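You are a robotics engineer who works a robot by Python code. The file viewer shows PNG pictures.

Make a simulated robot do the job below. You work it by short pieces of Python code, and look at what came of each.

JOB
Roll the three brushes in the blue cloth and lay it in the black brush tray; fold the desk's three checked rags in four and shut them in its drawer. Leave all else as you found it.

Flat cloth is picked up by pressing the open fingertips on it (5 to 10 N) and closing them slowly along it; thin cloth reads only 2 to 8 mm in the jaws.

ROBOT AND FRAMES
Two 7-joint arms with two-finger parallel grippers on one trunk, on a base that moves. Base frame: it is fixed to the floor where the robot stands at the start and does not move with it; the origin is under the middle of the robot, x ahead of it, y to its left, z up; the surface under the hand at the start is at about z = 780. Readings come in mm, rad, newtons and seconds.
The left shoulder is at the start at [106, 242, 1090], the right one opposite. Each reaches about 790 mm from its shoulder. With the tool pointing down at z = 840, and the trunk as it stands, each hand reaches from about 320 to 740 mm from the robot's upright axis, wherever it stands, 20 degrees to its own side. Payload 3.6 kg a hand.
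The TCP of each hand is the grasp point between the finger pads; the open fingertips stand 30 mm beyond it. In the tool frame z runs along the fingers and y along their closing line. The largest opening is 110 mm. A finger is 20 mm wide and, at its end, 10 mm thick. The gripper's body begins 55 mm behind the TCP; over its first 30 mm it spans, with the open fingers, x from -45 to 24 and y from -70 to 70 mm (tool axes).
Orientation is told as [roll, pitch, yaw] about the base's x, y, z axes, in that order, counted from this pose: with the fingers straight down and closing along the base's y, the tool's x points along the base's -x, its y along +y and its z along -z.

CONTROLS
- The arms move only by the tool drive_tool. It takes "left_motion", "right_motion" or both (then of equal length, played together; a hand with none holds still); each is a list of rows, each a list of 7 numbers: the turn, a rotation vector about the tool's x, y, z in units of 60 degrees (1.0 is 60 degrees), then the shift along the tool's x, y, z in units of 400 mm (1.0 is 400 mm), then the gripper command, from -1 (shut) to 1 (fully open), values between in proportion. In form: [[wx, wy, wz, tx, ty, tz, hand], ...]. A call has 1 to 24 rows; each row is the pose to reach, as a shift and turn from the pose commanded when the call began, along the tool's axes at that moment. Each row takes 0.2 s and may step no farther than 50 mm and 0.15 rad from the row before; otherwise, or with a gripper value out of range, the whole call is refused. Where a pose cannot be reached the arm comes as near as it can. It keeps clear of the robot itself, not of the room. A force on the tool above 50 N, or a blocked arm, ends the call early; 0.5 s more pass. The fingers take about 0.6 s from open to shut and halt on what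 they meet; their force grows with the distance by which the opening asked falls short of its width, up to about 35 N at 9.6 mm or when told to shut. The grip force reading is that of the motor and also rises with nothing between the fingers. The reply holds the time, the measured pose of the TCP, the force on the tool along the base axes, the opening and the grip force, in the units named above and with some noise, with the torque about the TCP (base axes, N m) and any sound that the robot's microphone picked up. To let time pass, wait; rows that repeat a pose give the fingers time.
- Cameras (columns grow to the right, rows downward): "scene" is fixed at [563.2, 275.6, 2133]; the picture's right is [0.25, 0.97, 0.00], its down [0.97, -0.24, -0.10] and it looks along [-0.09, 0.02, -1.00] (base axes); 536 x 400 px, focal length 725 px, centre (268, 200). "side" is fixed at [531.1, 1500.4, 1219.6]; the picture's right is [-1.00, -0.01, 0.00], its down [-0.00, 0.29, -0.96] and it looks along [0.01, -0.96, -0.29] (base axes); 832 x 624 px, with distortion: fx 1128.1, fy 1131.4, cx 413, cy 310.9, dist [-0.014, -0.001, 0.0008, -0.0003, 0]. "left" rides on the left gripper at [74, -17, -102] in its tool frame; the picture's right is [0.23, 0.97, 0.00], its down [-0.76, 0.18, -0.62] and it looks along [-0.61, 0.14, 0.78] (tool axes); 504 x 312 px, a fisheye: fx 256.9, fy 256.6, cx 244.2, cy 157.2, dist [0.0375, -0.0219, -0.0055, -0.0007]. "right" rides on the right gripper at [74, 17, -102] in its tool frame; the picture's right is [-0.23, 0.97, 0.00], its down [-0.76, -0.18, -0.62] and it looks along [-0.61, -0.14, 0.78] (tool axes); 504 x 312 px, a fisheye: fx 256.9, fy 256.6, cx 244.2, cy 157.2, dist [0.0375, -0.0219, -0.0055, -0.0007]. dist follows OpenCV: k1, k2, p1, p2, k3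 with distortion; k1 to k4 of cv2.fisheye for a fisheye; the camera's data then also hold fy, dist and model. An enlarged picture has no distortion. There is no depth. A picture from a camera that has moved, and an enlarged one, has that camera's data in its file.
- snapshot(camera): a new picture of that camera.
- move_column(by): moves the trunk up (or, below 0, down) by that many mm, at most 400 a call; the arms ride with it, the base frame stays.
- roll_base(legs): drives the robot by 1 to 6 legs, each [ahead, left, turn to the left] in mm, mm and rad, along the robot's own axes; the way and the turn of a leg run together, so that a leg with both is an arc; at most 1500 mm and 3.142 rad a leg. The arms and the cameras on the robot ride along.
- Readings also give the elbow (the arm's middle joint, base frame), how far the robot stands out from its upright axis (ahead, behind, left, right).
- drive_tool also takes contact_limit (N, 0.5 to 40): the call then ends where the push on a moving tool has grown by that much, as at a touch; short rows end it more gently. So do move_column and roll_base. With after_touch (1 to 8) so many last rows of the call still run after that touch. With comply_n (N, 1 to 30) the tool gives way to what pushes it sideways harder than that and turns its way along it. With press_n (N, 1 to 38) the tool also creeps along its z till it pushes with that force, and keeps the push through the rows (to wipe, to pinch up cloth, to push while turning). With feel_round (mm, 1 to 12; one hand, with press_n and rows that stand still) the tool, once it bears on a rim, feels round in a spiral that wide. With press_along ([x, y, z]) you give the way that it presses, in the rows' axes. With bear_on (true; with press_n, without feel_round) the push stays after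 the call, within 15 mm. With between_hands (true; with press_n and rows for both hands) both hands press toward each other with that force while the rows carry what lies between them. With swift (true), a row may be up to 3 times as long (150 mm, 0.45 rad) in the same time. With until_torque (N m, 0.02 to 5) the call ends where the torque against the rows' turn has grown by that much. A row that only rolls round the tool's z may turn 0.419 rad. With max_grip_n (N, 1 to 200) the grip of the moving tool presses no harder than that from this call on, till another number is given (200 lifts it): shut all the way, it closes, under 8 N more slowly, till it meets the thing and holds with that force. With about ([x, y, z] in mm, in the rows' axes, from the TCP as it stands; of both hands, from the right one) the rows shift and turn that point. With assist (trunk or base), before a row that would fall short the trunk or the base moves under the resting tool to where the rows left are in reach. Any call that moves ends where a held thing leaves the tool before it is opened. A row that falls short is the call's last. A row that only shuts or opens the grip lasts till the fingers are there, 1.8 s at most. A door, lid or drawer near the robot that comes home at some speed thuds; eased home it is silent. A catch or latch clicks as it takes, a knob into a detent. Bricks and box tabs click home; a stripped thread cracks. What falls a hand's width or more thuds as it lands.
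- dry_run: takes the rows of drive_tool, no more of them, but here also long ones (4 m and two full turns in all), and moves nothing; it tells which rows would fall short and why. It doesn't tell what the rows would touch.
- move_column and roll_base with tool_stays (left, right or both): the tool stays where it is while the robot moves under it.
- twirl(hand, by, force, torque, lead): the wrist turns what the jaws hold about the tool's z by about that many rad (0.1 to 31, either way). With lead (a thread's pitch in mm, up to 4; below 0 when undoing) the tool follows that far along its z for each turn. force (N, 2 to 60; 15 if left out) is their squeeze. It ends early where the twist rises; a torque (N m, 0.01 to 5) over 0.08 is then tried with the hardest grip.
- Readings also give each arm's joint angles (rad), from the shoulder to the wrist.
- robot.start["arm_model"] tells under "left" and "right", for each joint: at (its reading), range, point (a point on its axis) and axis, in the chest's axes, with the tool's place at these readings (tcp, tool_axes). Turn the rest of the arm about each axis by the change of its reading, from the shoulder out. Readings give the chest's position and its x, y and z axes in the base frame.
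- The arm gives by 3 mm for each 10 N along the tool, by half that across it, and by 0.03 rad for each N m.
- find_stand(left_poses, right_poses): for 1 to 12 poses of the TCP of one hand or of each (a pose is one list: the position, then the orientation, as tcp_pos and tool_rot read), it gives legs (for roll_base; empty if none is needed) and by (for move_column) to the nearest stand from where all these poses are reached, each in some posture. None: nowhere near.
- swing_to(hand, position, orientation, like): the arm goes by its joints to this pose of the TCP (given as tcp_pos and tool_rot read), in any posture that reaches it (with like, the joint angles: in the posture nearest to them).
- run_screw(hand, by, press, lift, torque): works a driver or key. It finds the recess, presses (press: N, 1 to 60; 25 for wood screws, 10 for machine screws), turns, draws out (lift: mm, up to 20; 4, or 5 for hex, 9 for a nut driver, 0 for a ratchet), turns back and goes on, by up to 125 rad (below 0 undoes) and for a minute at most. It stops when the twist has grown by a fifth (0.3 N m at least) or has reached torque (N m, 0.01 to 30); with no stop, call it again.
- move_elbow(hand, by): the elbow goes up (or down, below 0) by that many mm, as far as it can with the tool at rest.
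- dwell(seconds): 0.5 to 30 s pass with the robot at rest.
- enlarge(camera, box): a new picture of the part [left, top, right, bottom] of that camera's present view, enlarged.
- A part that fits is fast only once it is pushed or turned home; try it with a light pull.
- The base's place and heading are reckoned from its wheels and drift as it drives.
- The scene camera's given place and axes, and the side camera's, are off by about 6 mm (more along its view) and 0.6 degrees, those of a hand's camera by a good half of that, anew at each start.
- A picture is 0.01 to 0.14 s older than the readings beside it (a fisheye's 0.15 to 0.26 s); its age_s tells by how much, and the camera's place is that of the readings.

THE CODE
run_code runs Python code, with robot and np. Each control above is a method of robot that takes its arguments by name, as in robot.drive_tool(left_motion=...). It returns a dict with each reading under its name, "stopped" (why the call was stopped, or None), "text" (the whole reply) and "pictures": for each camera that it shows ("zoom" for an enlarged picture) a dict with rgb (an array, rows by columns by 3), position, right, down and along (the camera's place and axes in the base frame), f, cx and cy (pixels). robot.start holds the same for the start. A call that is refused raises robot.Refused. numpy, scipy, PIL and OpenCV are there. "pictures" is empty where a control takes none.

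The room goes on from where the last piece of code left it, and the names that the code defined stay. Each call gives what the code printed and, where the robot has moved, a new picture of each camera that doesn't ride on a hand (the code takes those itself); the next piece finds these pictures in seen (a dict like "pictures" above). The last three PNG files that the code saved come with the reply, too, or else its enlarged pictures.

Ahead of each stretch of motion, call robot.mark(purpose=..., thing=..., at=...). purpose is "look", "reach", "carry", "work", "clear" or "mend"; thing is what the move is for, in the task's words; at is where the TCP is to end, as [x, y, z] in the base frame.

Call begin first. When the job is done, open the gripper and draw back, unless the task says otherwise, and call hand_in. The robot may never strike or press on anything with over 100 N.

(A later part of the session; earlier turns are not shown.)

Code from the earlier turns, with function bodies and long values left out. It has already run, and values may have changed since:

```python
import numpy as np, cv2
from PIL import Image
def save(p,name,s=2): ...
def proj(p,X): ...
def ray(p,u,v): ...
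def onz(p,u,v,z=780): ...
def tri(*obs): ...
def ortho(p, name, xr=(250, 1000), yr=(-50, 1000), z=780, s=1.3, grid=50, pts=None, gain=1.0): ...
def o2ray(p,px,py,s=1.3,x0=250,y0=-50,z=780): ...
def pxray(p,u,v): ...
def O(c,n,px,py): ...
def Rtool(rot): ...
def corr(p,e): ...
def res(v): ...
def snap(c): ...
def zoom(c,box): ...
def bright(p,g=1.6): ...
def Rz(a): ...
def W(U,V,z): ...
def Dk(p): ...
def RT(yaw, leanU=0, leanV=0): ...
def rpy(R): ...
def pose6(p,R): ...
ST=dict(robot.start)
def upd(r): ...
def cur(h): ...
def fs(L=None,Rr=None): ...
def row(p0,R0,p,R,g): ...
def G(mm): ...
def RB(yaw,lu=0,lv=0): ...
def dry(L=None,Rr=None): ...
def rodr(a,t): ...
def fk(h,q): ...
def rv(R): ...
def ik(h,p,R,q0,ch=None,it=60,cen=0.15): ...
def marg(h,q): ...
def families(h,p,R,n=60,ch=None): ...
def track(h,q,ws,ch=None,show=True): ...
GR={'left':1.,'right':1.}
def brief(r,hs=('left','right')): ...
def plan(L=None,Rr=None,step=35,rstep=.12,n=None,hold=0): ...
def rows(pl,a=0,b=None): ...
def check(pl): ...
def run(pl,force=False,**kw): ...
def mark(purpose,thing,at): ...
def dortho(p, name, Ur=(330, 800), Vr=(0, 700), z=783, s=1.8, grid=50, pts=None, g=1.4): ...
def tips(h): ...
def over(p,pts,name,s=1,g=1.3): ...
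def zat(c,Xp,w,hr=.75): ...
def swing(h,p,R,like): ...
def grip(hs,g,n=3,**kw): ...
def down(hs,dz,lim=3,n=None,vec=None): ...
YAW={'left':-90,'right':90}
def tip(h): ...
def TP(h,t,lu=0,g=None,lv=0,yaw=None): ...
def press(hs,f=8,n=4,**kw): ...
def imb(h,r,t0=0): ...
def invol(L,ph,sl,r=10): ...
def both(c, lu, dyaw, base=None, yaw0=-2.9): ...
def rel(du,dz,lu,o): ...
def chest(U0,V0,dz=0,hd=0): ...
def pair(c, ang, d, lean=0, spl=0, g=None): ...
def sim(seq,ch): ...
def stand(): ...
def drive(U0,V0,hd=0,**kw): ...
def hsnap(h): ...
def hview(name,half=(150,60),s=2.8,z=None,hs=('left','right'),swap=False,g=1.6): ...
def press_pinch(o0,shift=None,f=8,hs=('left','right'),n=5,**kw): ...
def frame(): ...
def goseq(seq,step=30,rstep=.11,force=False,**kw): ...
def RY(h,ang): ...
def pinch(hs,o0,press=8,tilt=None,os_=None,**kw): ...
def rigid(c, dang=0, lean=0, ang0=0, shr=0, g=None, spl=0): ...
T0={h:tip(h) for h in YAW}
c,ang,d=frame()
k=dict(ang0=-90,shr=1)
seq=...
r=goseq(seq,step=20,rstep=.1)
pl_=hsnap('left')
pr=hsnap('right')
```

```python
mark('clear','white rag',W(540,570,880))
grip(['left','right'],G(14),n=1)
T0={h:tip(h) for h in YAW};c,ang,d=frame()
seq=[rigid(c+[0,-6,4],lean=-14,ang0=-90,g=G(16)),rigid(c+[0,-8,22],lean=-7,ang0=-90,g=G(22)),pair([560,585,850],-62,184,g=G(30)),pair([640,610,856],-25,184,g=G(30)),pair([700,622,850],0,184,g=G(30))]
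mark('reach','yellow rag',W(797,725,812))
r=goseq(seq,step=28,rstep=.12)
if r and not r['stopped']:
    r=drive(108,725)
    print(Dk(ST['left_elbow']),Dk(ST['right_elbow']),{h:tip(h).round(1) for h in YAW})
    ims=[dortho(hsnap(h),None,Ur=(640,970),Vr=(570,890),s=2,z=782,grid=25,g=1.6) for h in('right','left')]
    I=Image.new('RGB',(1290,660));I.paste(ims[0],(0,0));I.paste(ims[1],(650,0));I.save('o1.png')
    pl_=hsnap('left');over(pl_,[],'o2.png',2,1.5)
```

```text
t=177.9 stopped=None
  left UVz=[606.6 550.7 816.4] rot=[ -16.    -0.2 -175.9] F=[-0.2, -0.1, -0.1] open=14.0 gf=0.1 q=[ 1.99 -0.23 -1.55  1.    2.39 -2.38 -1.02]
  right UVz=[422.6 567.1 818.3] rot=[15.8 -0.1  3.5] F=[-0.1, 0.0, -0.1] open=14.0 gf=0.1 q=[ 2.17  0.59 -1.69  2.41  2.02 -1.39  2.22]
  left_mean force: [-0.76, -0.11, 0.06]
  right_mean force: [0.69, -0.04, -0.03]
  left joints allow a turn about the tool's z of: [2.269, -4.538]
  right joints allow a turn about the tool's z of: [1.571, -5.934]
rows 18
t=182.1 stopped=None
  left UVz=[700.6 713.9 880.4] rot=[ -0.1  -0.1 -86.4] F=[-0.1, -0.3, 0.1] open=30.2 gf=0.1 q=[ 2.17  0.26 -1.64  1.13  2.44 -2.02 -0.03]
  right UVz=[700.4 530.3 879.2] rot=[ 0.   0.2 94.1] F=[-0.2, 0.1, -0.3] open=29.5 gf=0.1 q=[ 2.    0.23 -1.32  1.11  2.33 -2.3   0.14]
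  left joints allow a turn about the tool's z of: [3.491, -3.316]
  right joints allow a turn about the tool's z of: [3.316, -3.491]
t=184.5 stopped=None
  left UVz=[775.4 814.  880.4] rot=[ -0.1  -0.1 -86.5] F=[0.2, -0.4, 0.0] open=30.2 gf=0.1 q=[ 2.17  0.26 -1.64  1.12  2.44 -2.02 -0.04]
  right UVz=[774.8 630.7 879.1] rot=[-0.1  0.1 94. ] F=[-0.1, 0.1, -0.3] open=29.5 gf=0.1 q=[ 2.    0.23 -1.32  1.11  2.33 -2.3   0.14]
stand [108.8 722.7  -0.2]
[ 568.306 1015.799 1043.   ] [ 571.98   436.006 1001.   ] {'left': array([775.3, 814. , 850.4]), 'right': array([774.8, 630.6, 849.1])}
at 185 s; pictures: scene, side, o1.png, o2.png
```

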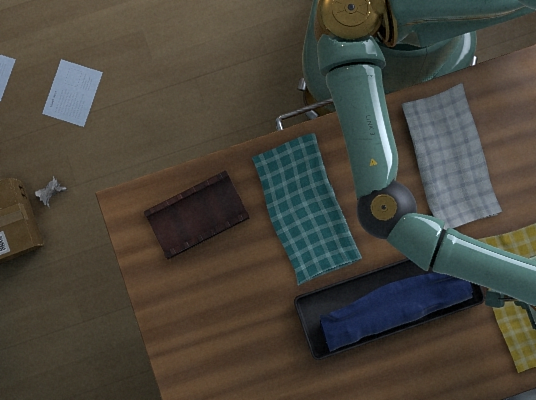

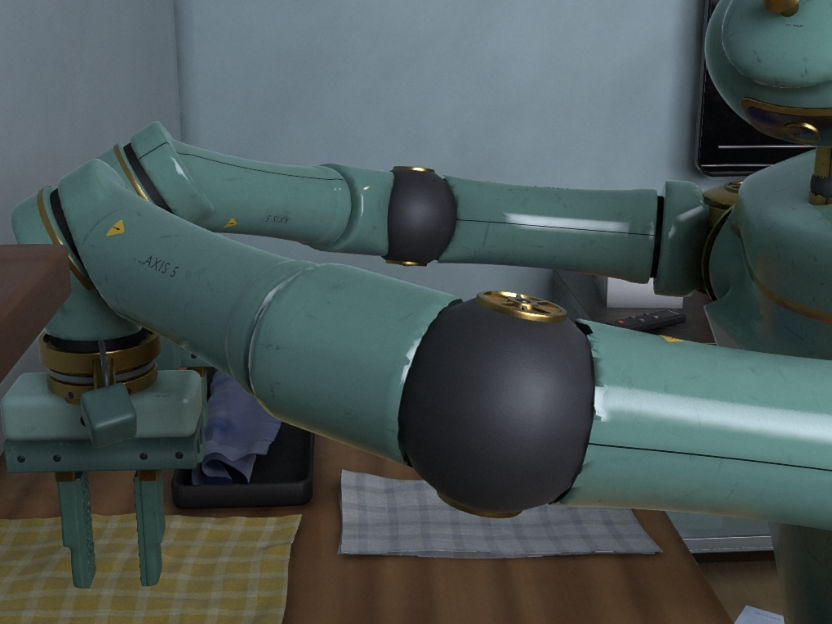

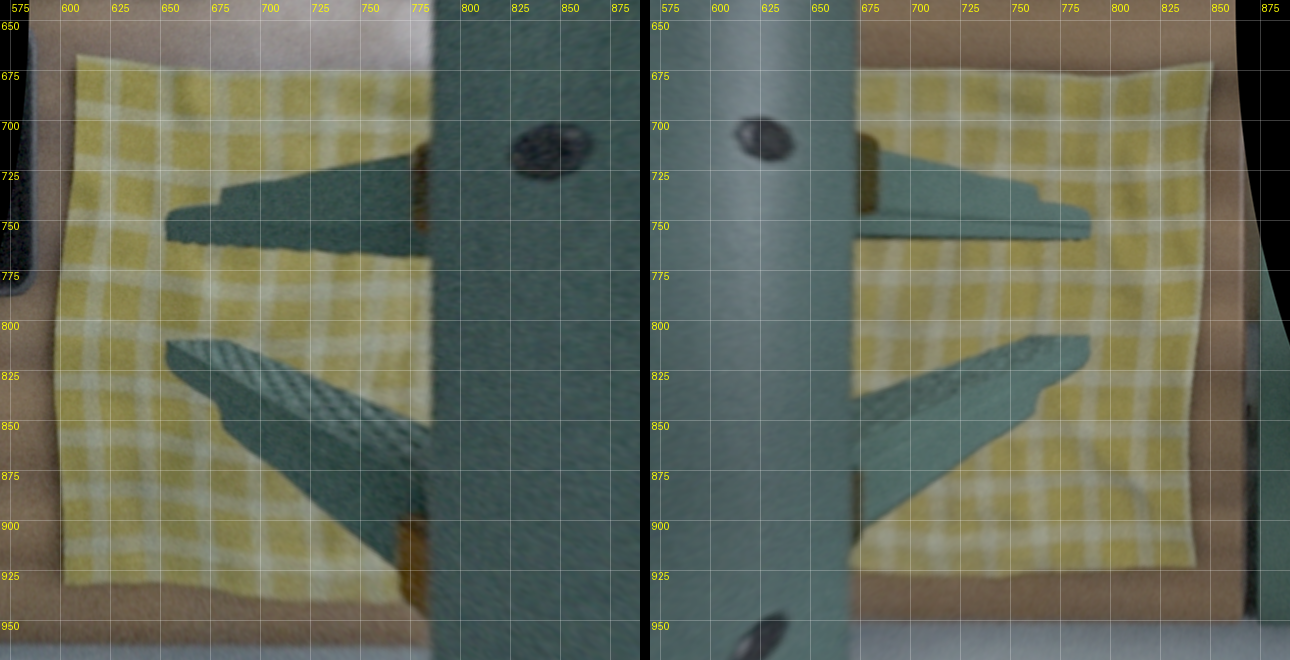

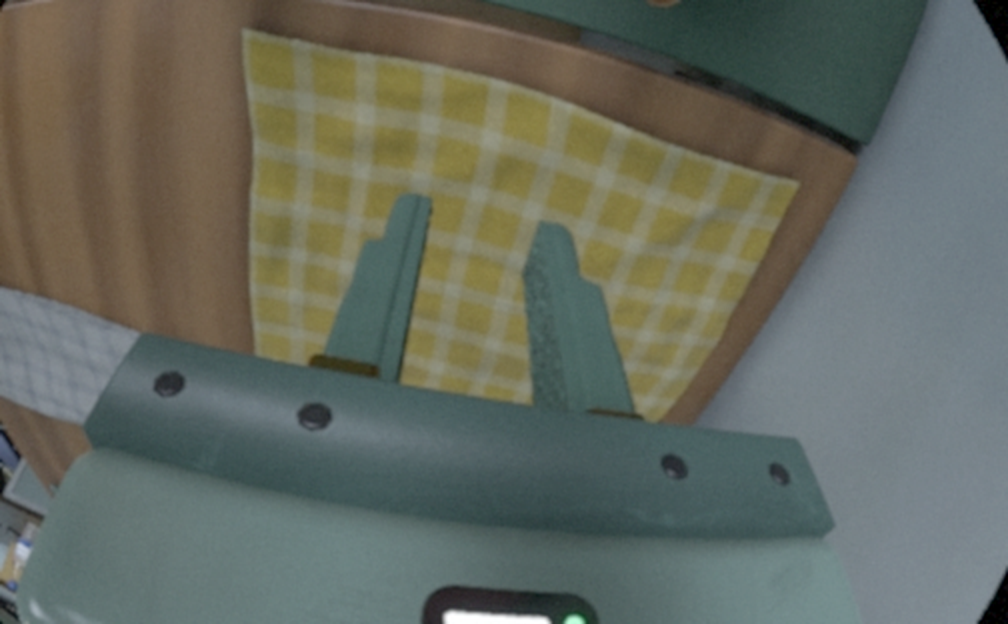

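```python
r=run(plan([TP('left',[796,814,812],0),TP('left',[800.7,813,787],0)],[TP('right',[796,631,811],0),TP('right',[799.8,631,786],0)],step=16))
print(Dk(ST['left_elbow']),Dk(ST['right_elbow']),{h:tip(h).round(1) for h in YAW})
hview('o1.png',half=(150,75),s=3.0)
```

```text
t=186.2 stopped=None
  left UVz=[801.4 813.5 816.3] rot=[ -0.1   0.2 -86. ] F=[0.1, -0.2, 0.0] open=30.2 gf=0.1 q=[ 2.03  0.2  -1.62  0.98  2.28 -1.93 -0.16]
  right UVz=[799.3 631.3 815.9] rot=[ 0.   0.2 94. ] F=[-0.1, 0.0, -0.7] open=29.5 gf=0.0 q=[ 1.87  0.17 -1.28  0.97  2.1  -2.18 -0.04]
  left joints allow a turn about the tool's z of: [3.142, -3.491]
  right joints allow a turn about the tool's z of: [3.491, -3.142]
[ 576.192  996.217 1001.9  ] [574.263 454.795 962.   ] {'left': array([801.4, 813.6, 786.3]), 'right': array([799.3, 631.2, 785.9])}
at 186 s; pictures: scene, side, o1.png
```

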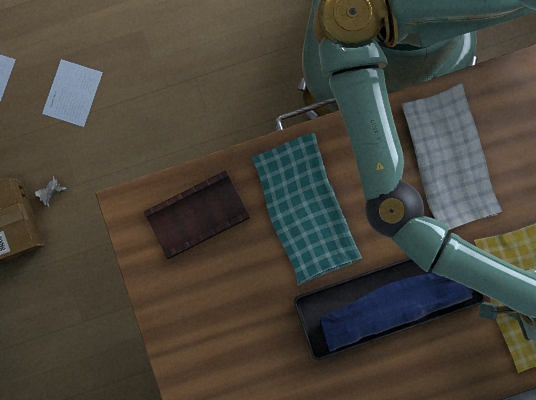

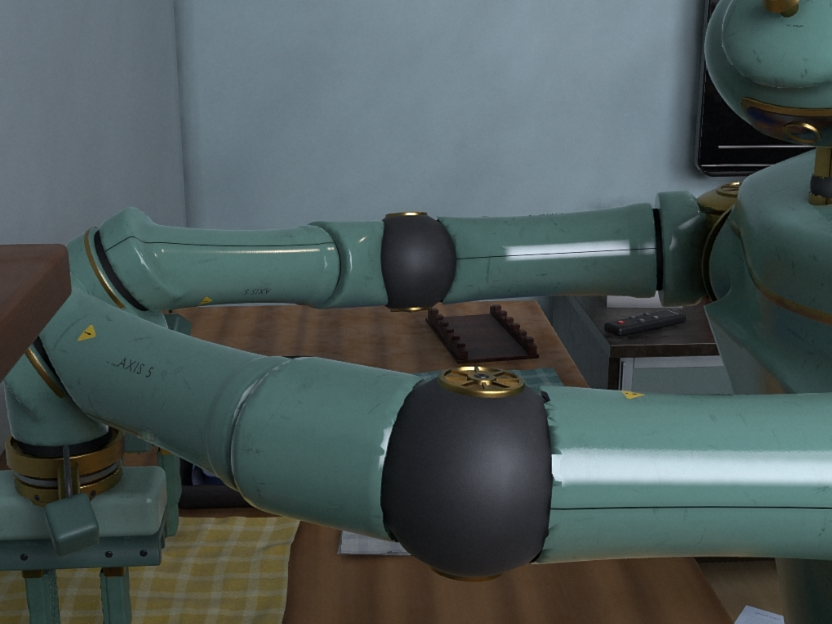

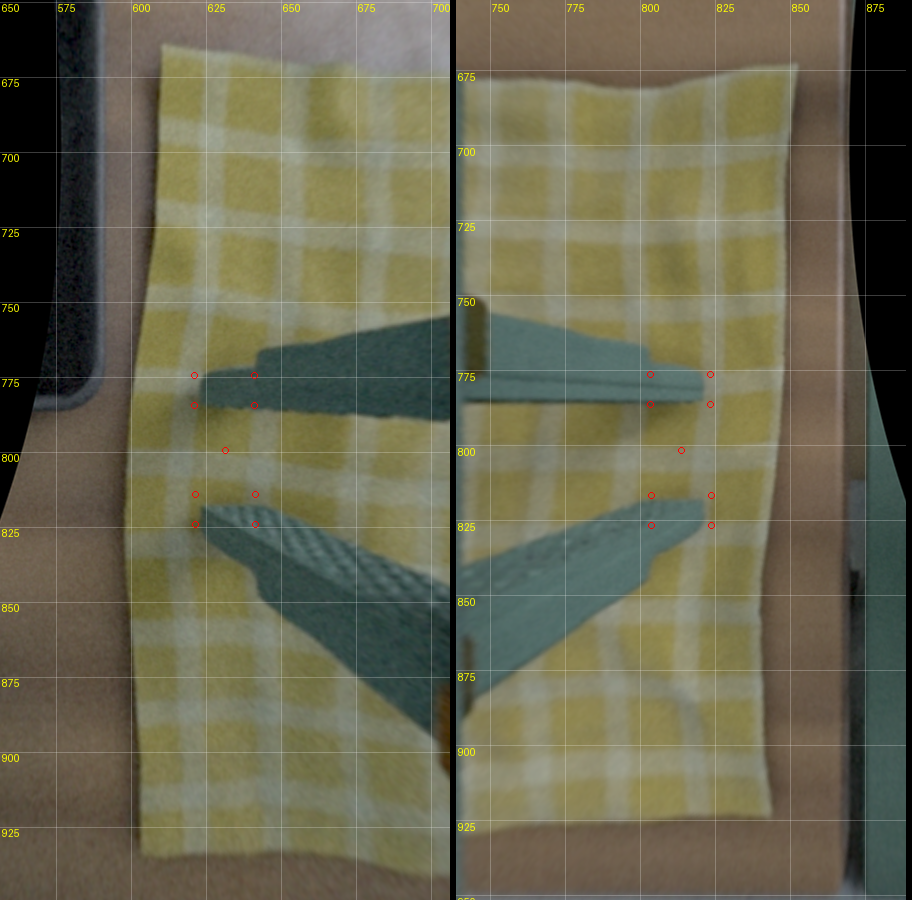

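```python
mark('work','yellow rag',W(801,722,812))
r=press_pinch(30,shift={'left':(.7,0,-1),'right':(1,0,-1)})
hview('o1.png',half=(150,75),s=3.0)
if max(r['left_opening'],r['right_opening'])<8 and min(r['left_opening'],r['right_opening'])>1:
    T0={h:tip(h) for h in YAW};c,ang,d=frame()
    mark('work','yellow rag',W(785,722,978))
    r=goseq([rigid(c+[-1,0,40],shr=1),rigid(c+[-5,0,110],shr=1),rigid([785,c[1],950],shr=1.5)],step=22)
    if r and not r['stopped']:
        mark('carry','yellow rag',W(717,500,978))
        r=drive(40,500)
        z=zat('side',W(720,500,880),380);over(z,tips('left'),'z2.png')
        zs=zat('scene',W(520,470,785),280);dortho(zs,'o2.png',Ur=(360,690),Vr=(230,720),s=2.2,z=783,grid=25,g=1.6)
        print(frame())
```

```text
t=187.5 stopped=None
  left UVz=[801.  813.2 810.3] rot=[ -0.1   0.  -85.9] F=[0.5, 0.0, 8.1] open=30.2 gf=0.0 q=[ 2.02  0.2  -1.62  0.97  2.26 -1.92 -0.17]
  right UVz=[800.4 631.1 811.4] rot=[-0.1  0.1 94. ] F=[0.1, -0.5, 9.8] open=29.5 gf=0.1 q=[ 1.86  0.16 -1.28  0.96  2.09 -2.17 -0.06]
  left_mean force: [0.26, 0.01, 5.84]
  right_mean force: [0.69, -0.44, 6.52]
  left joints allow a turn about the tool's z of: [3.142, -3.491]
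  right joints allow a turn about the tool's z of: [3.491, -3.142]
tilt {'left': 0.005376801979518779, 'right': -0.008600528597206988}
t=194.5 stopped=None
  left UVz=[800.6 813.  810.3] rot=[ -0.1  -0.4 -85.9] F=[-0.4, -1.1, 8.1] open=1.8 gf=35.2 q=[ 2.02  0.2  -1.62  0.98  2.26 -1.91 -0.17]
  right UVz=[800.3 631.4 811.3] rot=[ 0.2 -0.1 93.9] F=[-0.2, -0.3, 8.0] open=1.8 gf=34.7 q=[ 1.86  0.16 -1.27  0.95  2.09 -2.17 -0.06]
  left_mean force: [-0.34, 0.03, 7.92]
  right_mean force: [-0.33, -0.37, 7.93]
  left joints allow a turn about the tool's z of: [3.142, -3.491]
  right joints allow a turn about the tool's z of: [3.491, -3.142]
rows 10
t=197.0 stopped=None
  left UVz=[786.6 811.3 974.8] rot=[ -0.1   0.6 -86. ] F=[0.0, -0.2, -0.2] open=1.8 gf=34.6 q=[ 2.31  0.12 -1.59  0.81  2.66 -2.32  0.  ]
  right UVz=[786.2 632.3 976.1] rot=[ 0.4 -0.1 94. ] F=[-0.1, -0.1, -0.6] open=1.8 gf=35.2 q=[ 2.21  0.1  -1.34  0.78  2.57 -2.51  0.13]
  left joints allow a turn about the tool's z of: [3.316, -3.142]
  right joints allow a turn about the tool's z of: [3.142, -3.316]
t=199.2 stopped=None
  left UVz=[719.2 591.1 975.2] rot=[ -0.2   0.3 -85.9] F=[-0.3, -0.4, -0.1] open=1.8 gf=35.3 q=[ 2.31  0.12 -1.59  0.81  2.66 -2.31  0.  ]
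  right UVz=[719.5 412.7 976.2] rot=[ 0.4 -0.2 94.1] F=[-0.1, -0.2, -0.7] open=1.8 gf=35.1 q=[ 2.21  0.1  -1.34  0.78  2.57 -2.51  0.13]
stand [ 41.3 503.3  -0.3]
(array([719.201, 502.005, 945.701]), np.float64(0.08074535964537947), np.float64(178.39872488817392))
at 199 s; pictures: scene, side, o1.png, z2.png, o2.png
```

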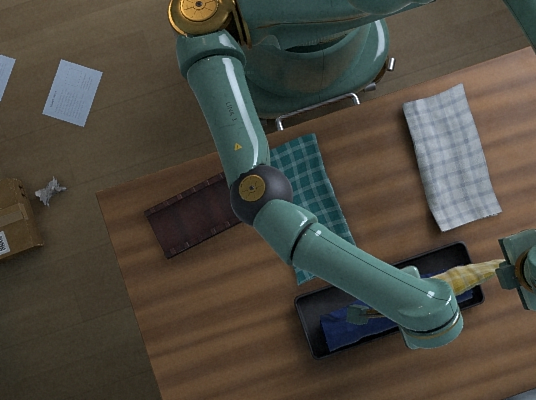

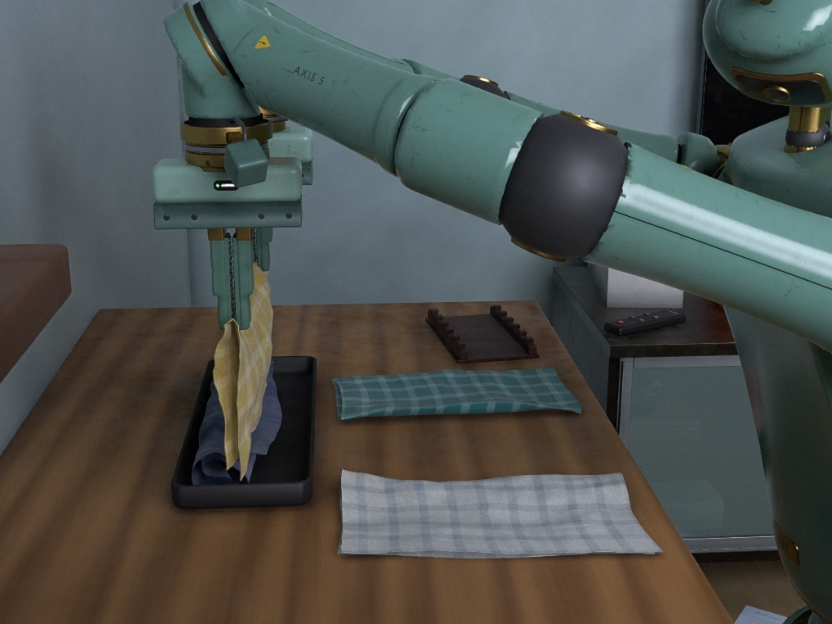

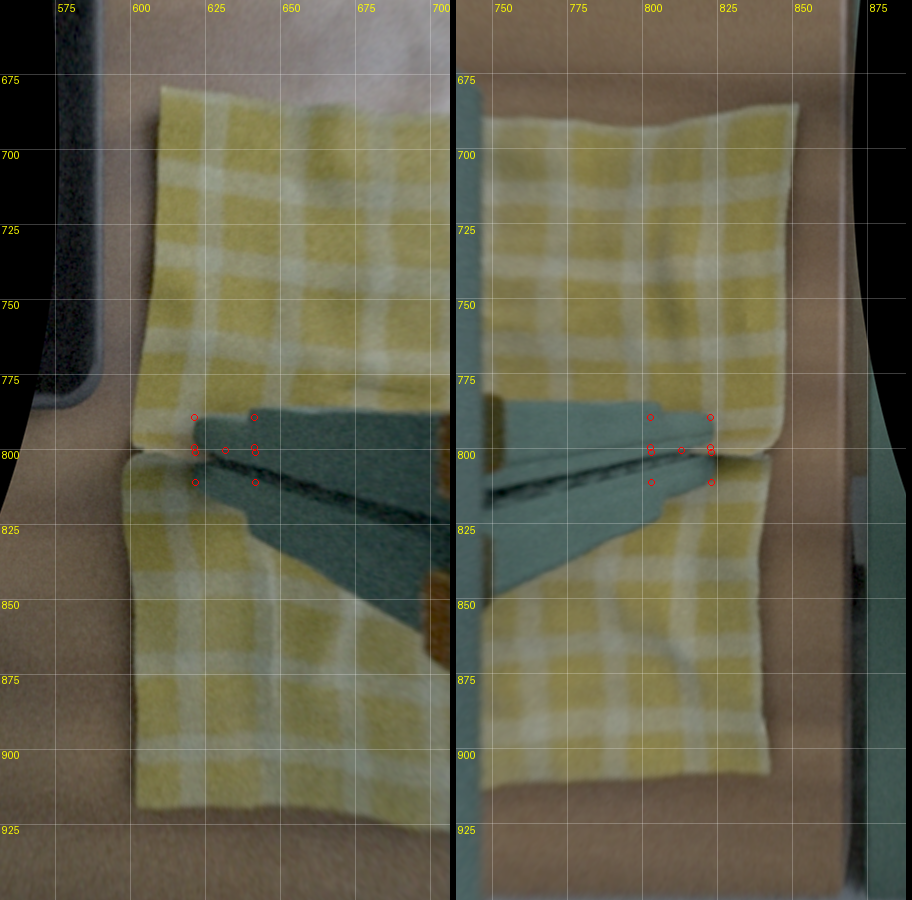

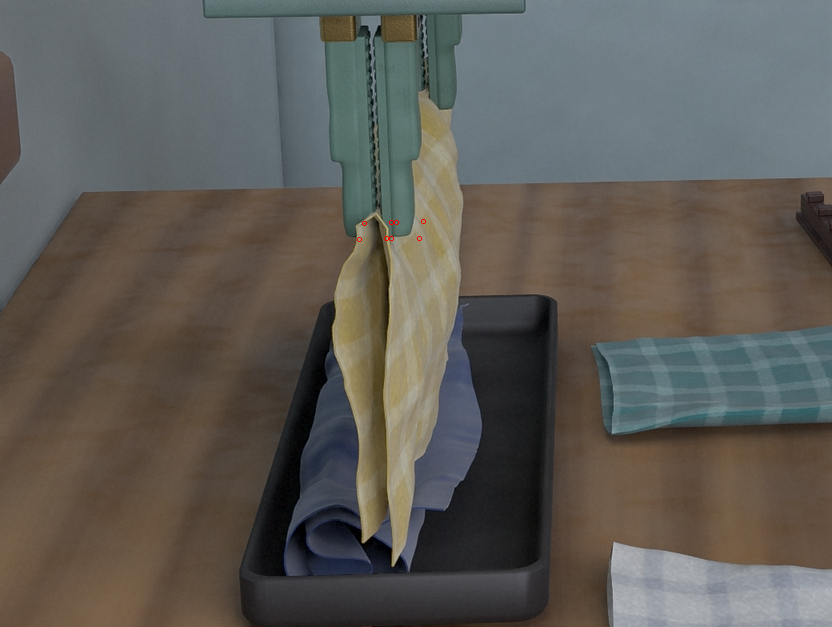

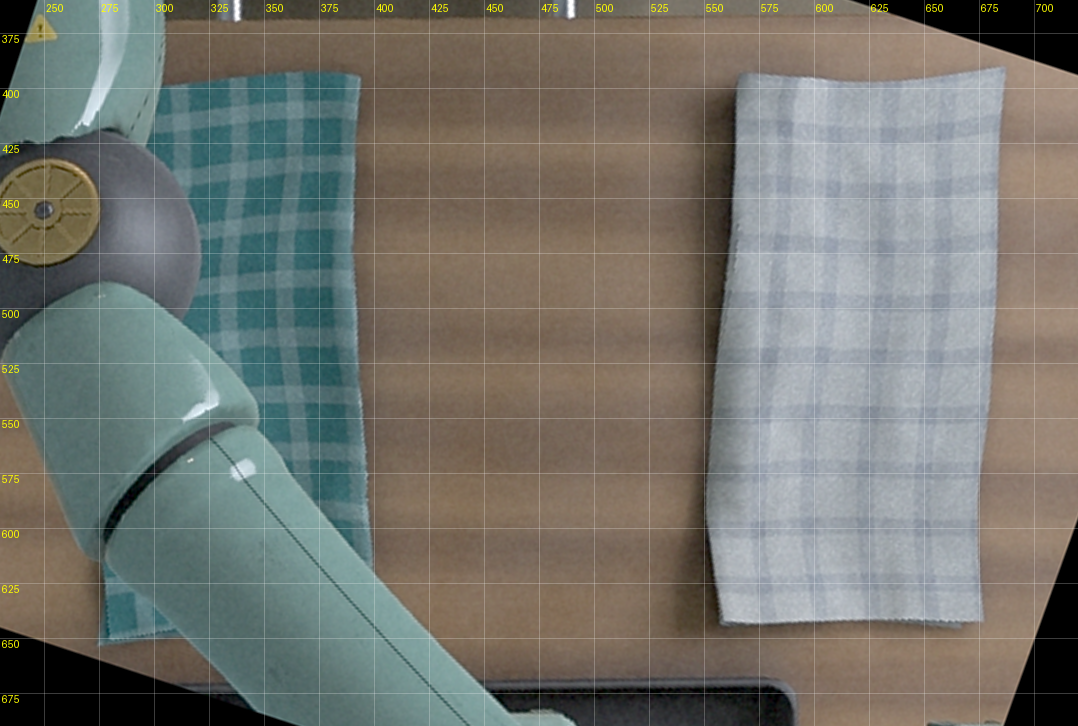

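```python
c,ang,d=frame()
mark('work','yellow rag',W(515,415,822))
def pr_(c,a,lean=0,sk=0):
    o=pair(c,a,d-.5,lean);o['left']=(o['left'][0]+W(0,-sk,0),)+o['left'][1:];return o
seq=[pr_([680,510,946],-20),pr_([625,522,945],-45,0,1),pr_([568,534,936],-70,0,3),pr_([522,541,918],-88,0,4),pr_([515,539,902],-90,0,5),pr_([515,509,883],-90,-3,5),pr_([515,470,845],-90,-8,5),pr_([515,440,811],-90,-13,5),pr_([515,424,793],-90,-16,5)]
r=goseq(seq,step=22,rstep=.1)
print(Dk(ST['left_elbow']),Dk(ST['right_elbow']))
pl_=hsnap('left');over(pl_,[],'o2.png',2,1.5);pr=hsnap('right');over(pr,[],'o3.png',2,1.5)
```

```text
rows 29
t=206.1 stopped=None
  left UVz=[603.8 410.5 822.6] rot=[ -15.6    0.1 -175.9] F=[-0.4, -0.3, 0.1] open=1.8 gf=34.5 q=[ 1.99 -0.3  -1.52  0.96  2.4  -2.41 -0.98]
  right UVz=[426.2 416.3 821.9] rot=[15.9  0.   3.8] F=[-0.1, -0.1, -0.4] open=1.8 gf=34.6 q=[ 2.25  0.71 -1.75  2.47  2.05 -1.34  2.12]
  left joints allow a turn about the tool's z of: [2.269, -3.142]
  right joints allow a turn about the tool's z of: [1.396, -5.934]
[487.603 624.482 991.1  ] [ 441.338   78.163 1047.1  ]
at 206 s; pictures: scene, side, o2.png, o3.png
```

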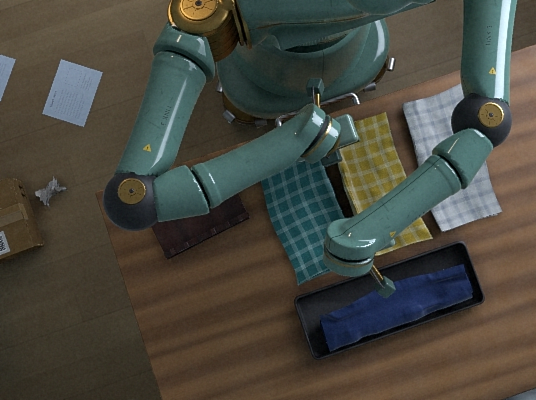

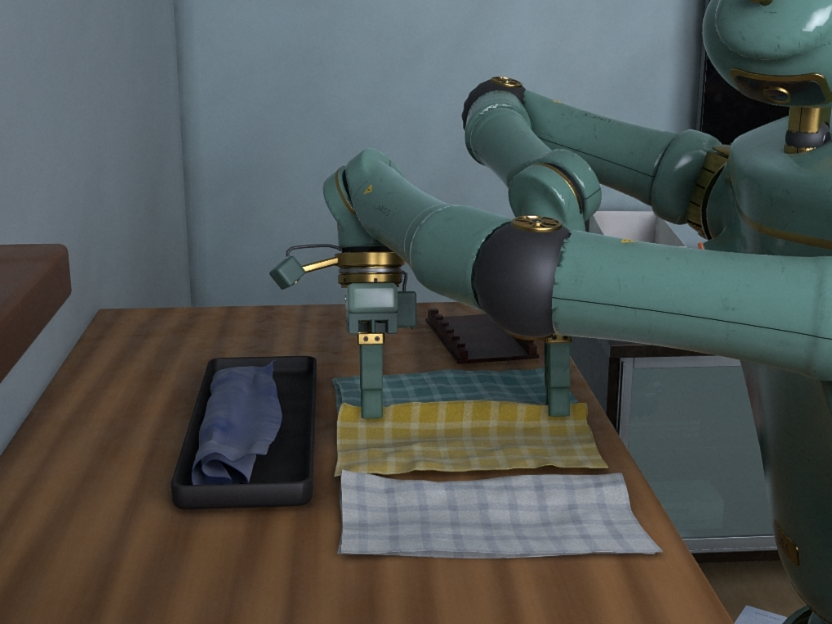

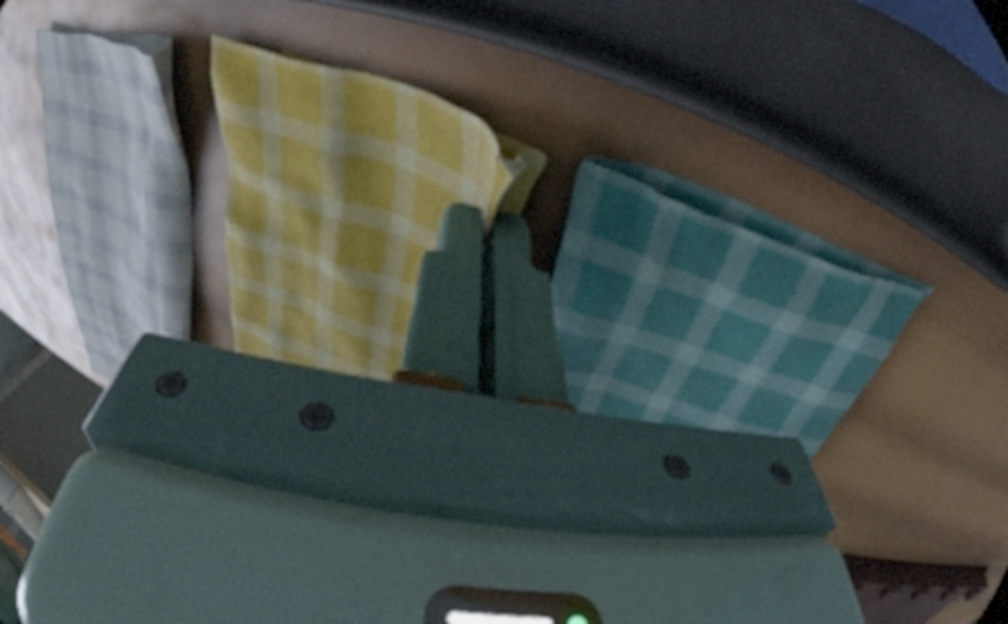

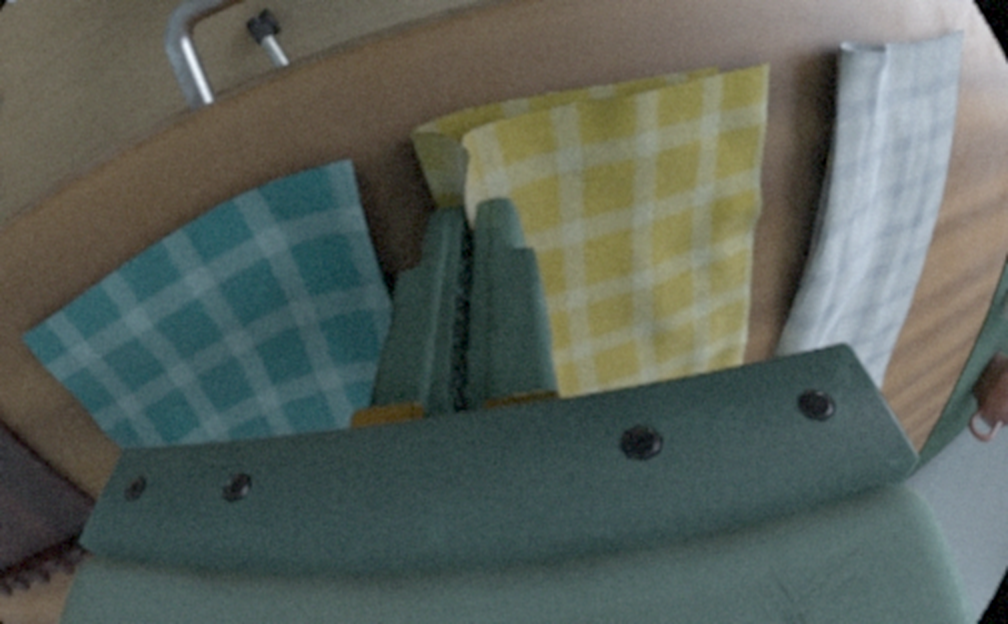

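```python
zr=zoom('right',[190,10,400,140]);over(zr,[],'z1.png',1.3,1.8);zl=zoom('left',[90,0,300,130]);over(zl,[],'z2.png',1.3,1.8)
z=zat('side',W(520,500,790),330);over(z,[],'z3.png',1.4)
```

```text
at 206 s; pictures: z1.png, z2.png, z3.png
```

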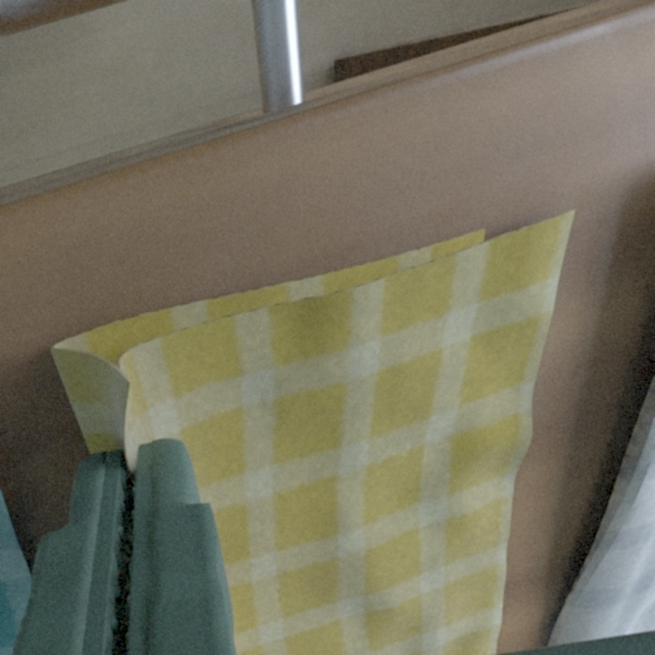

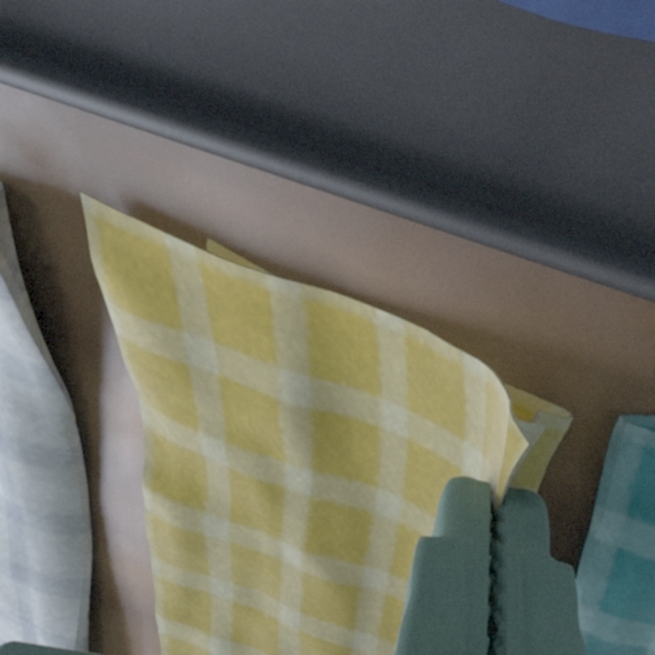

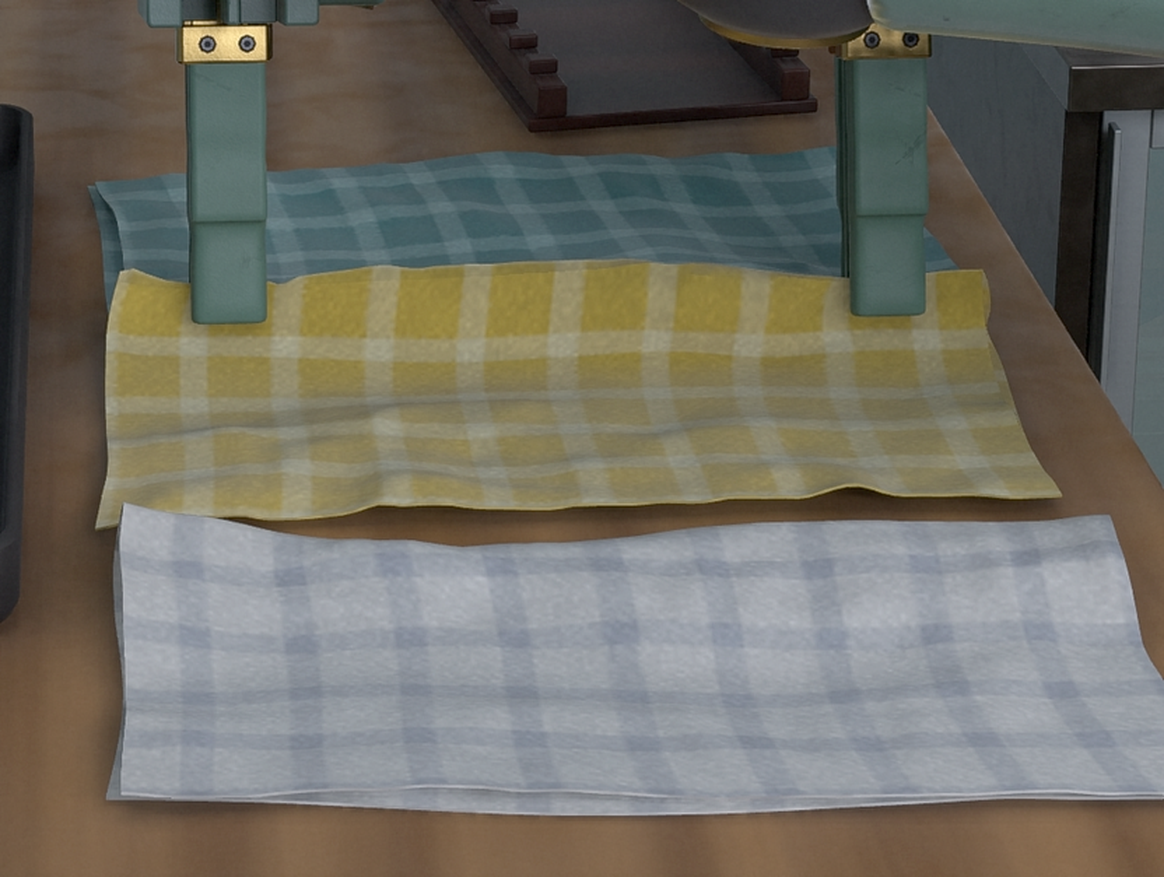

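```python
T0={h:tip(h) for h in YAW};c,ang,d=frame()
mark('mend','yellow rag',W(515,397,832))
r=goseq([rigid(c+[0,-4,14],lean=-16,ang0=-90),rigid(c+[0,-13,20],lean=-15,ang0=-90),rigid(c+[0,-19,12],lean=-14,ang0=-90)],step=8)
zr=zoom('right',[190,10,400,140]);over(zr,[],'z1.png',1.3,1.8);zl=zoom('left',[90,0,300,130]);over(zl,[],'z2.png',1.3,1.8)
z=zat('side',W(520,500,790),330);over(z,[],'z3.png',1.2)
```

```text
rows 6
t=207.8 stopped=None
  left UVz=[603.5 392.  834.5] rot=[ -14.6    0.1 -176.3] F=[0.0, -0.3, -0.2] open=1.8 gf=35.0 q=[ 2.01 -0.36 -1.49  0.86  2.4  -2.41 -1.02]
  right UVz=[426.6 397.3 833.7] rot=[14.4  0.   3.8] F=[-0.5, -0.1, -0.2] open=1.8 gf=35.3 q=[ 2.3   0.77 -1.74  2.48  2.13 -1.39  2.08]
  left joints allow a turn about the tool's z of: [2.269, -4.363]
  right joints allow a turn about the tool's z of: [1.396, -5.934]
at 208 s; pictures: scene, side, z1.png, z2.png, z3.png
```

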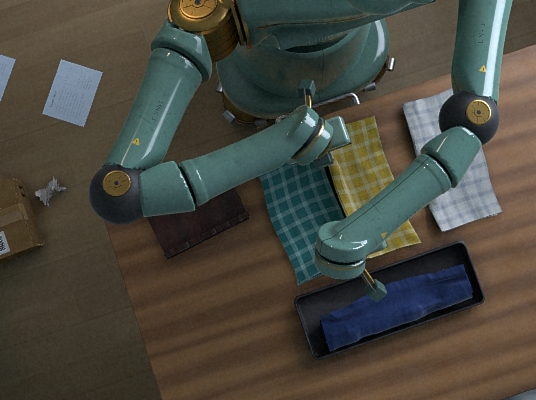

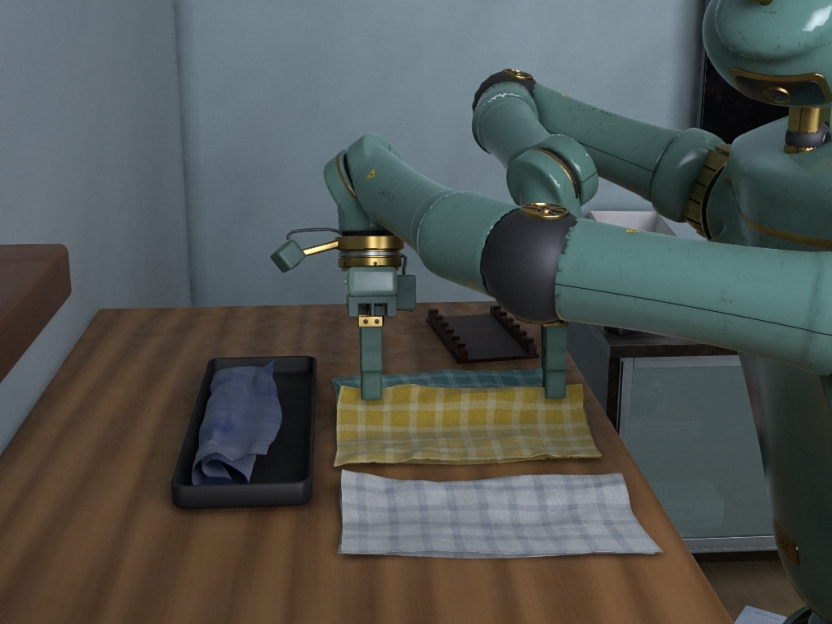

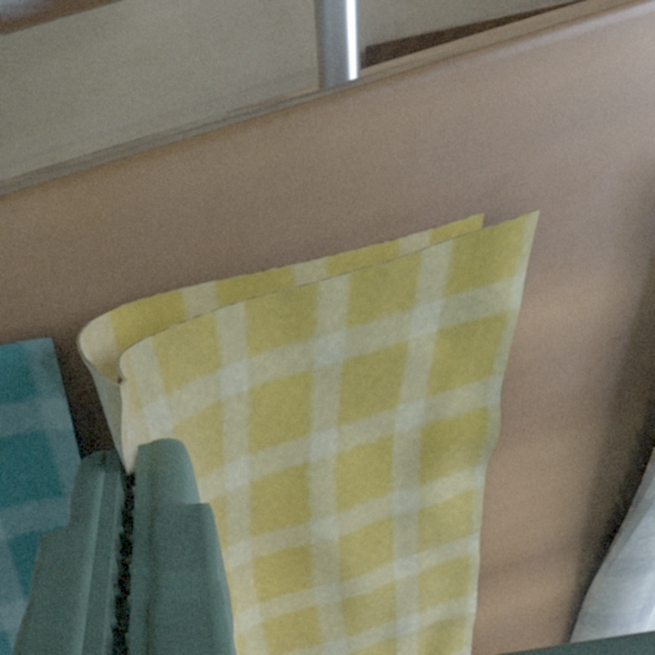

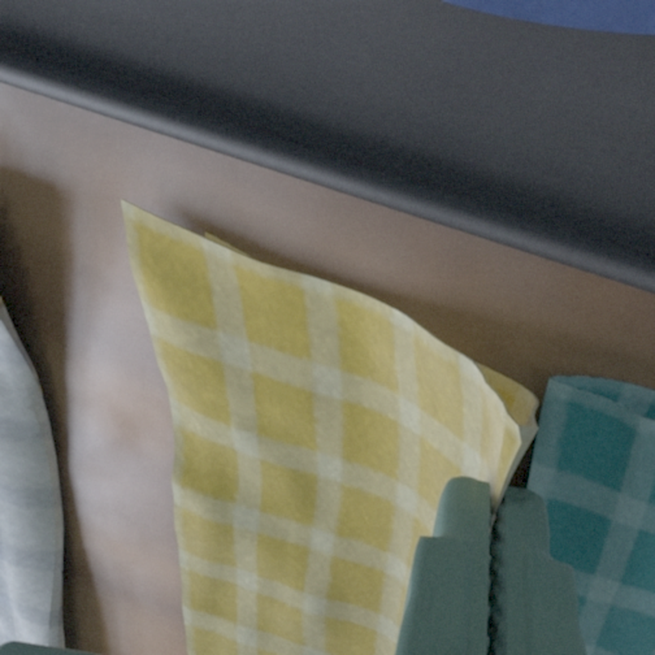

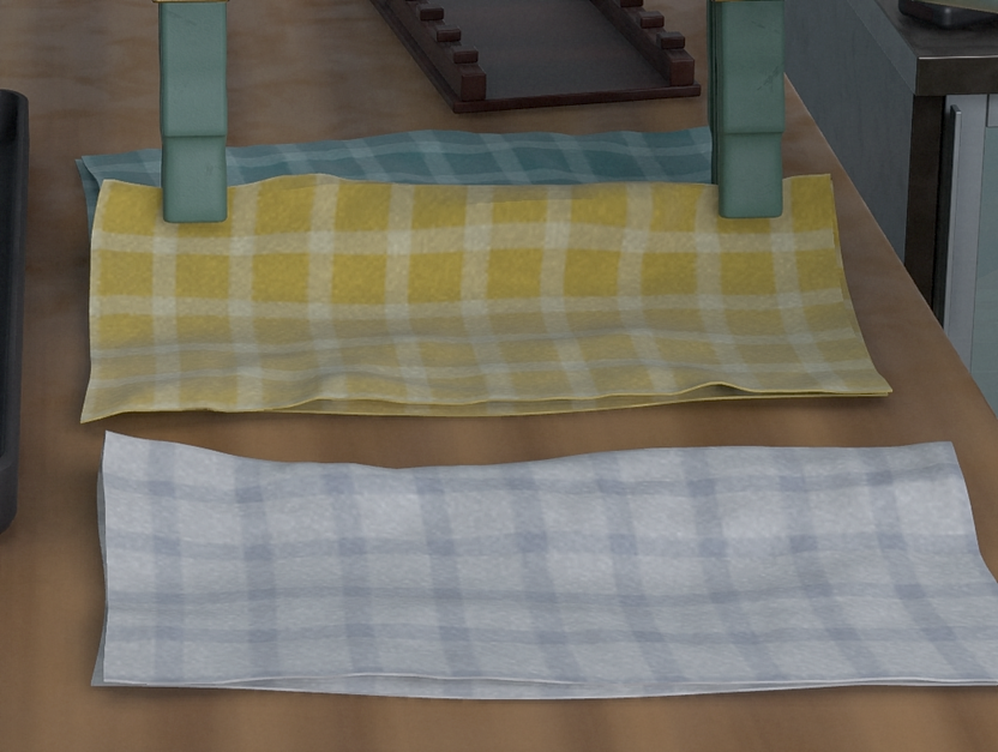

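```python
mark('clear','yellow rag',W(515,400,960))
T0={h:tip(h) for h in YAW};c,ang,d=frame()
r=goseq([rigid(c+[0,3,-4],lean=-14,ang0=-90)],step=8)
grip(['left','right'],G(14),n=1)
T0={h:tip(h) for h in YAW};c,ang,d=frame()
r=goseq([rigid(c+[0,-4,8],lean=-12,ang0=-90,g=G(16)),rigid(c+[0,-2,28],lean=-6,ang0=-90,g=G(22)),pair([530,440,850],-60,190,g=G(30)),pair([560,480,858],-25,220,g=G(30)),pair([575,495,858],0,250,g=G(30))],step=28,rstep=.12)
if r and not r['stopped']:
    mark('reach','drawer',W(322,415,726))
    r=drive(-105,620)
    r=upd(robot.move_column(by=100));brief(r);print(ST['chest position'],ST['stands out'])
    zs=zat('scene',W(500,470,785),300);dortho(zs,'o1.png',Ur=(310,690),Vr=(230,720),s=2.2,z=783,grid=25,g=1.6)
    pr=hsnap('right');over(pr,[],'o2.png',2,1.5)
```

```text
rows 2
t=208.4 stopped=None
  left UVz=[603.7 394.9 830. ] rot=[ -14.    -0.2 -176.3] F=[0.1, 0.0, 0.0] open=1.8 gf=35.1 q=[ 2.   -0.34 -1.49  0.88  2.39 -2.4  -1.02]
  right UVz=[427.  400.6 829.6] rot=[13.9  0.2  3.8] F=[-0.5, -0.1, -0.3] open=1.8 gf=35.3 q=[ 2.29  0.75 -1.75  2.48  2.12 -1.38  2.09]
  left joints allow a turn about the tool's z of: [2.269, -4.363]
  right joints allow a turn about the tool's z of: [1.396, -5.934]
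t=209.1 stopped=None
  left UVz=[603.5 395.  830.3] rot=[ -14.    -0.2 -176.3] F=[0.3, 0.0, -0.1] open=13.7 gf=0.1 q=[ 2.   -0.34 -1.49  0.89  2.39 -2.4  -1.01]
  right UVz=[426.4 400.9 829.8] rot=[13.8 -0.3  3.8] F=[-0.6, -0.2, 0.0] open=13.7 gf=0.1 q=[ 2.29  0.74 -1.75  2.48  2.11 -1.38  2.1 ]
  left_mean force: [0.02, -0.23, 0.15]
  right_mean force: [-0.53, -0.11, -0.17]
  left joints allow a turn about the tool's z of: [2.269, -4.363]
  right joints allow a turn about the tool's z of: [1.396, -5.934]
rows 18
t=213.2 stopped=None
  left UVz=[574.5 621.1 887. ] rot=[  0.   -0.3 -86. ] F=[0.2, 0.0, 0.5] open=27.7 gf=0.1 q=[ 2.28  0.58 -1.66  1.85  2.48 -1.92  0.32]
  right UVz=[576.1 371.3 887.4] rot=[ 0.2  0.1 94.2] F=[-0.3, -0.1, -0.4] open=27.7 gf=0.1 q=[ 2.11  0.6  -1.45  1.85  2.51 -2.15  0.45]
  left joints allow a turn about the tool's z of: [4.014, -3.316]
  right joints allow a turn about the tool's z of: [3.491, -4.014]
t=215.1 stopped=None
  left UVz=[427.4 738.3 887.8] rot=[  0.   -0.3 -86.2] F=[-0.1, -0.5, 0.3] open=27.7 gf=0.1 q=[ 2.28  0.58 -1.66  1.85  2.48 -1.92  0.32]
  right UVz=[427.8 488.4 887.7] rot=[ 0.3  0.1 94. ] F=[0.2, -0.1, -0.6] open=27.7 gf=0.0 q=[ 2.11  0.6  -1.45  1.85  2.51 -2.15  0.45]
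stand [-107.6  622.9   -0.2]
t=216.8 stopped=None
  left UVz=[429.  737.8 985.5] rot=[  0.   -0.4 -86.2] F=[0.6, -0.5, 0.0] open=27.7 gf=0.1 q=[ 2.13  0.51 -1.69  1.66  2.46 -1.92  0.18]
  right UVz=[429.4 487.7 985.7] rot=[ 0.6  0.  94. ] F=[0.0, 0.0, -0.4] open=27.7 gf=0.1 q=[ 2.1   0.54 -1.65  1.65  2.47 -1.97  0.18]
[-54.6, 618.1, 1087.0] [600.0, 320.0, 440.0, 440.0]
at 217 s; pictures: scene, side, o1.png, o2.png
```

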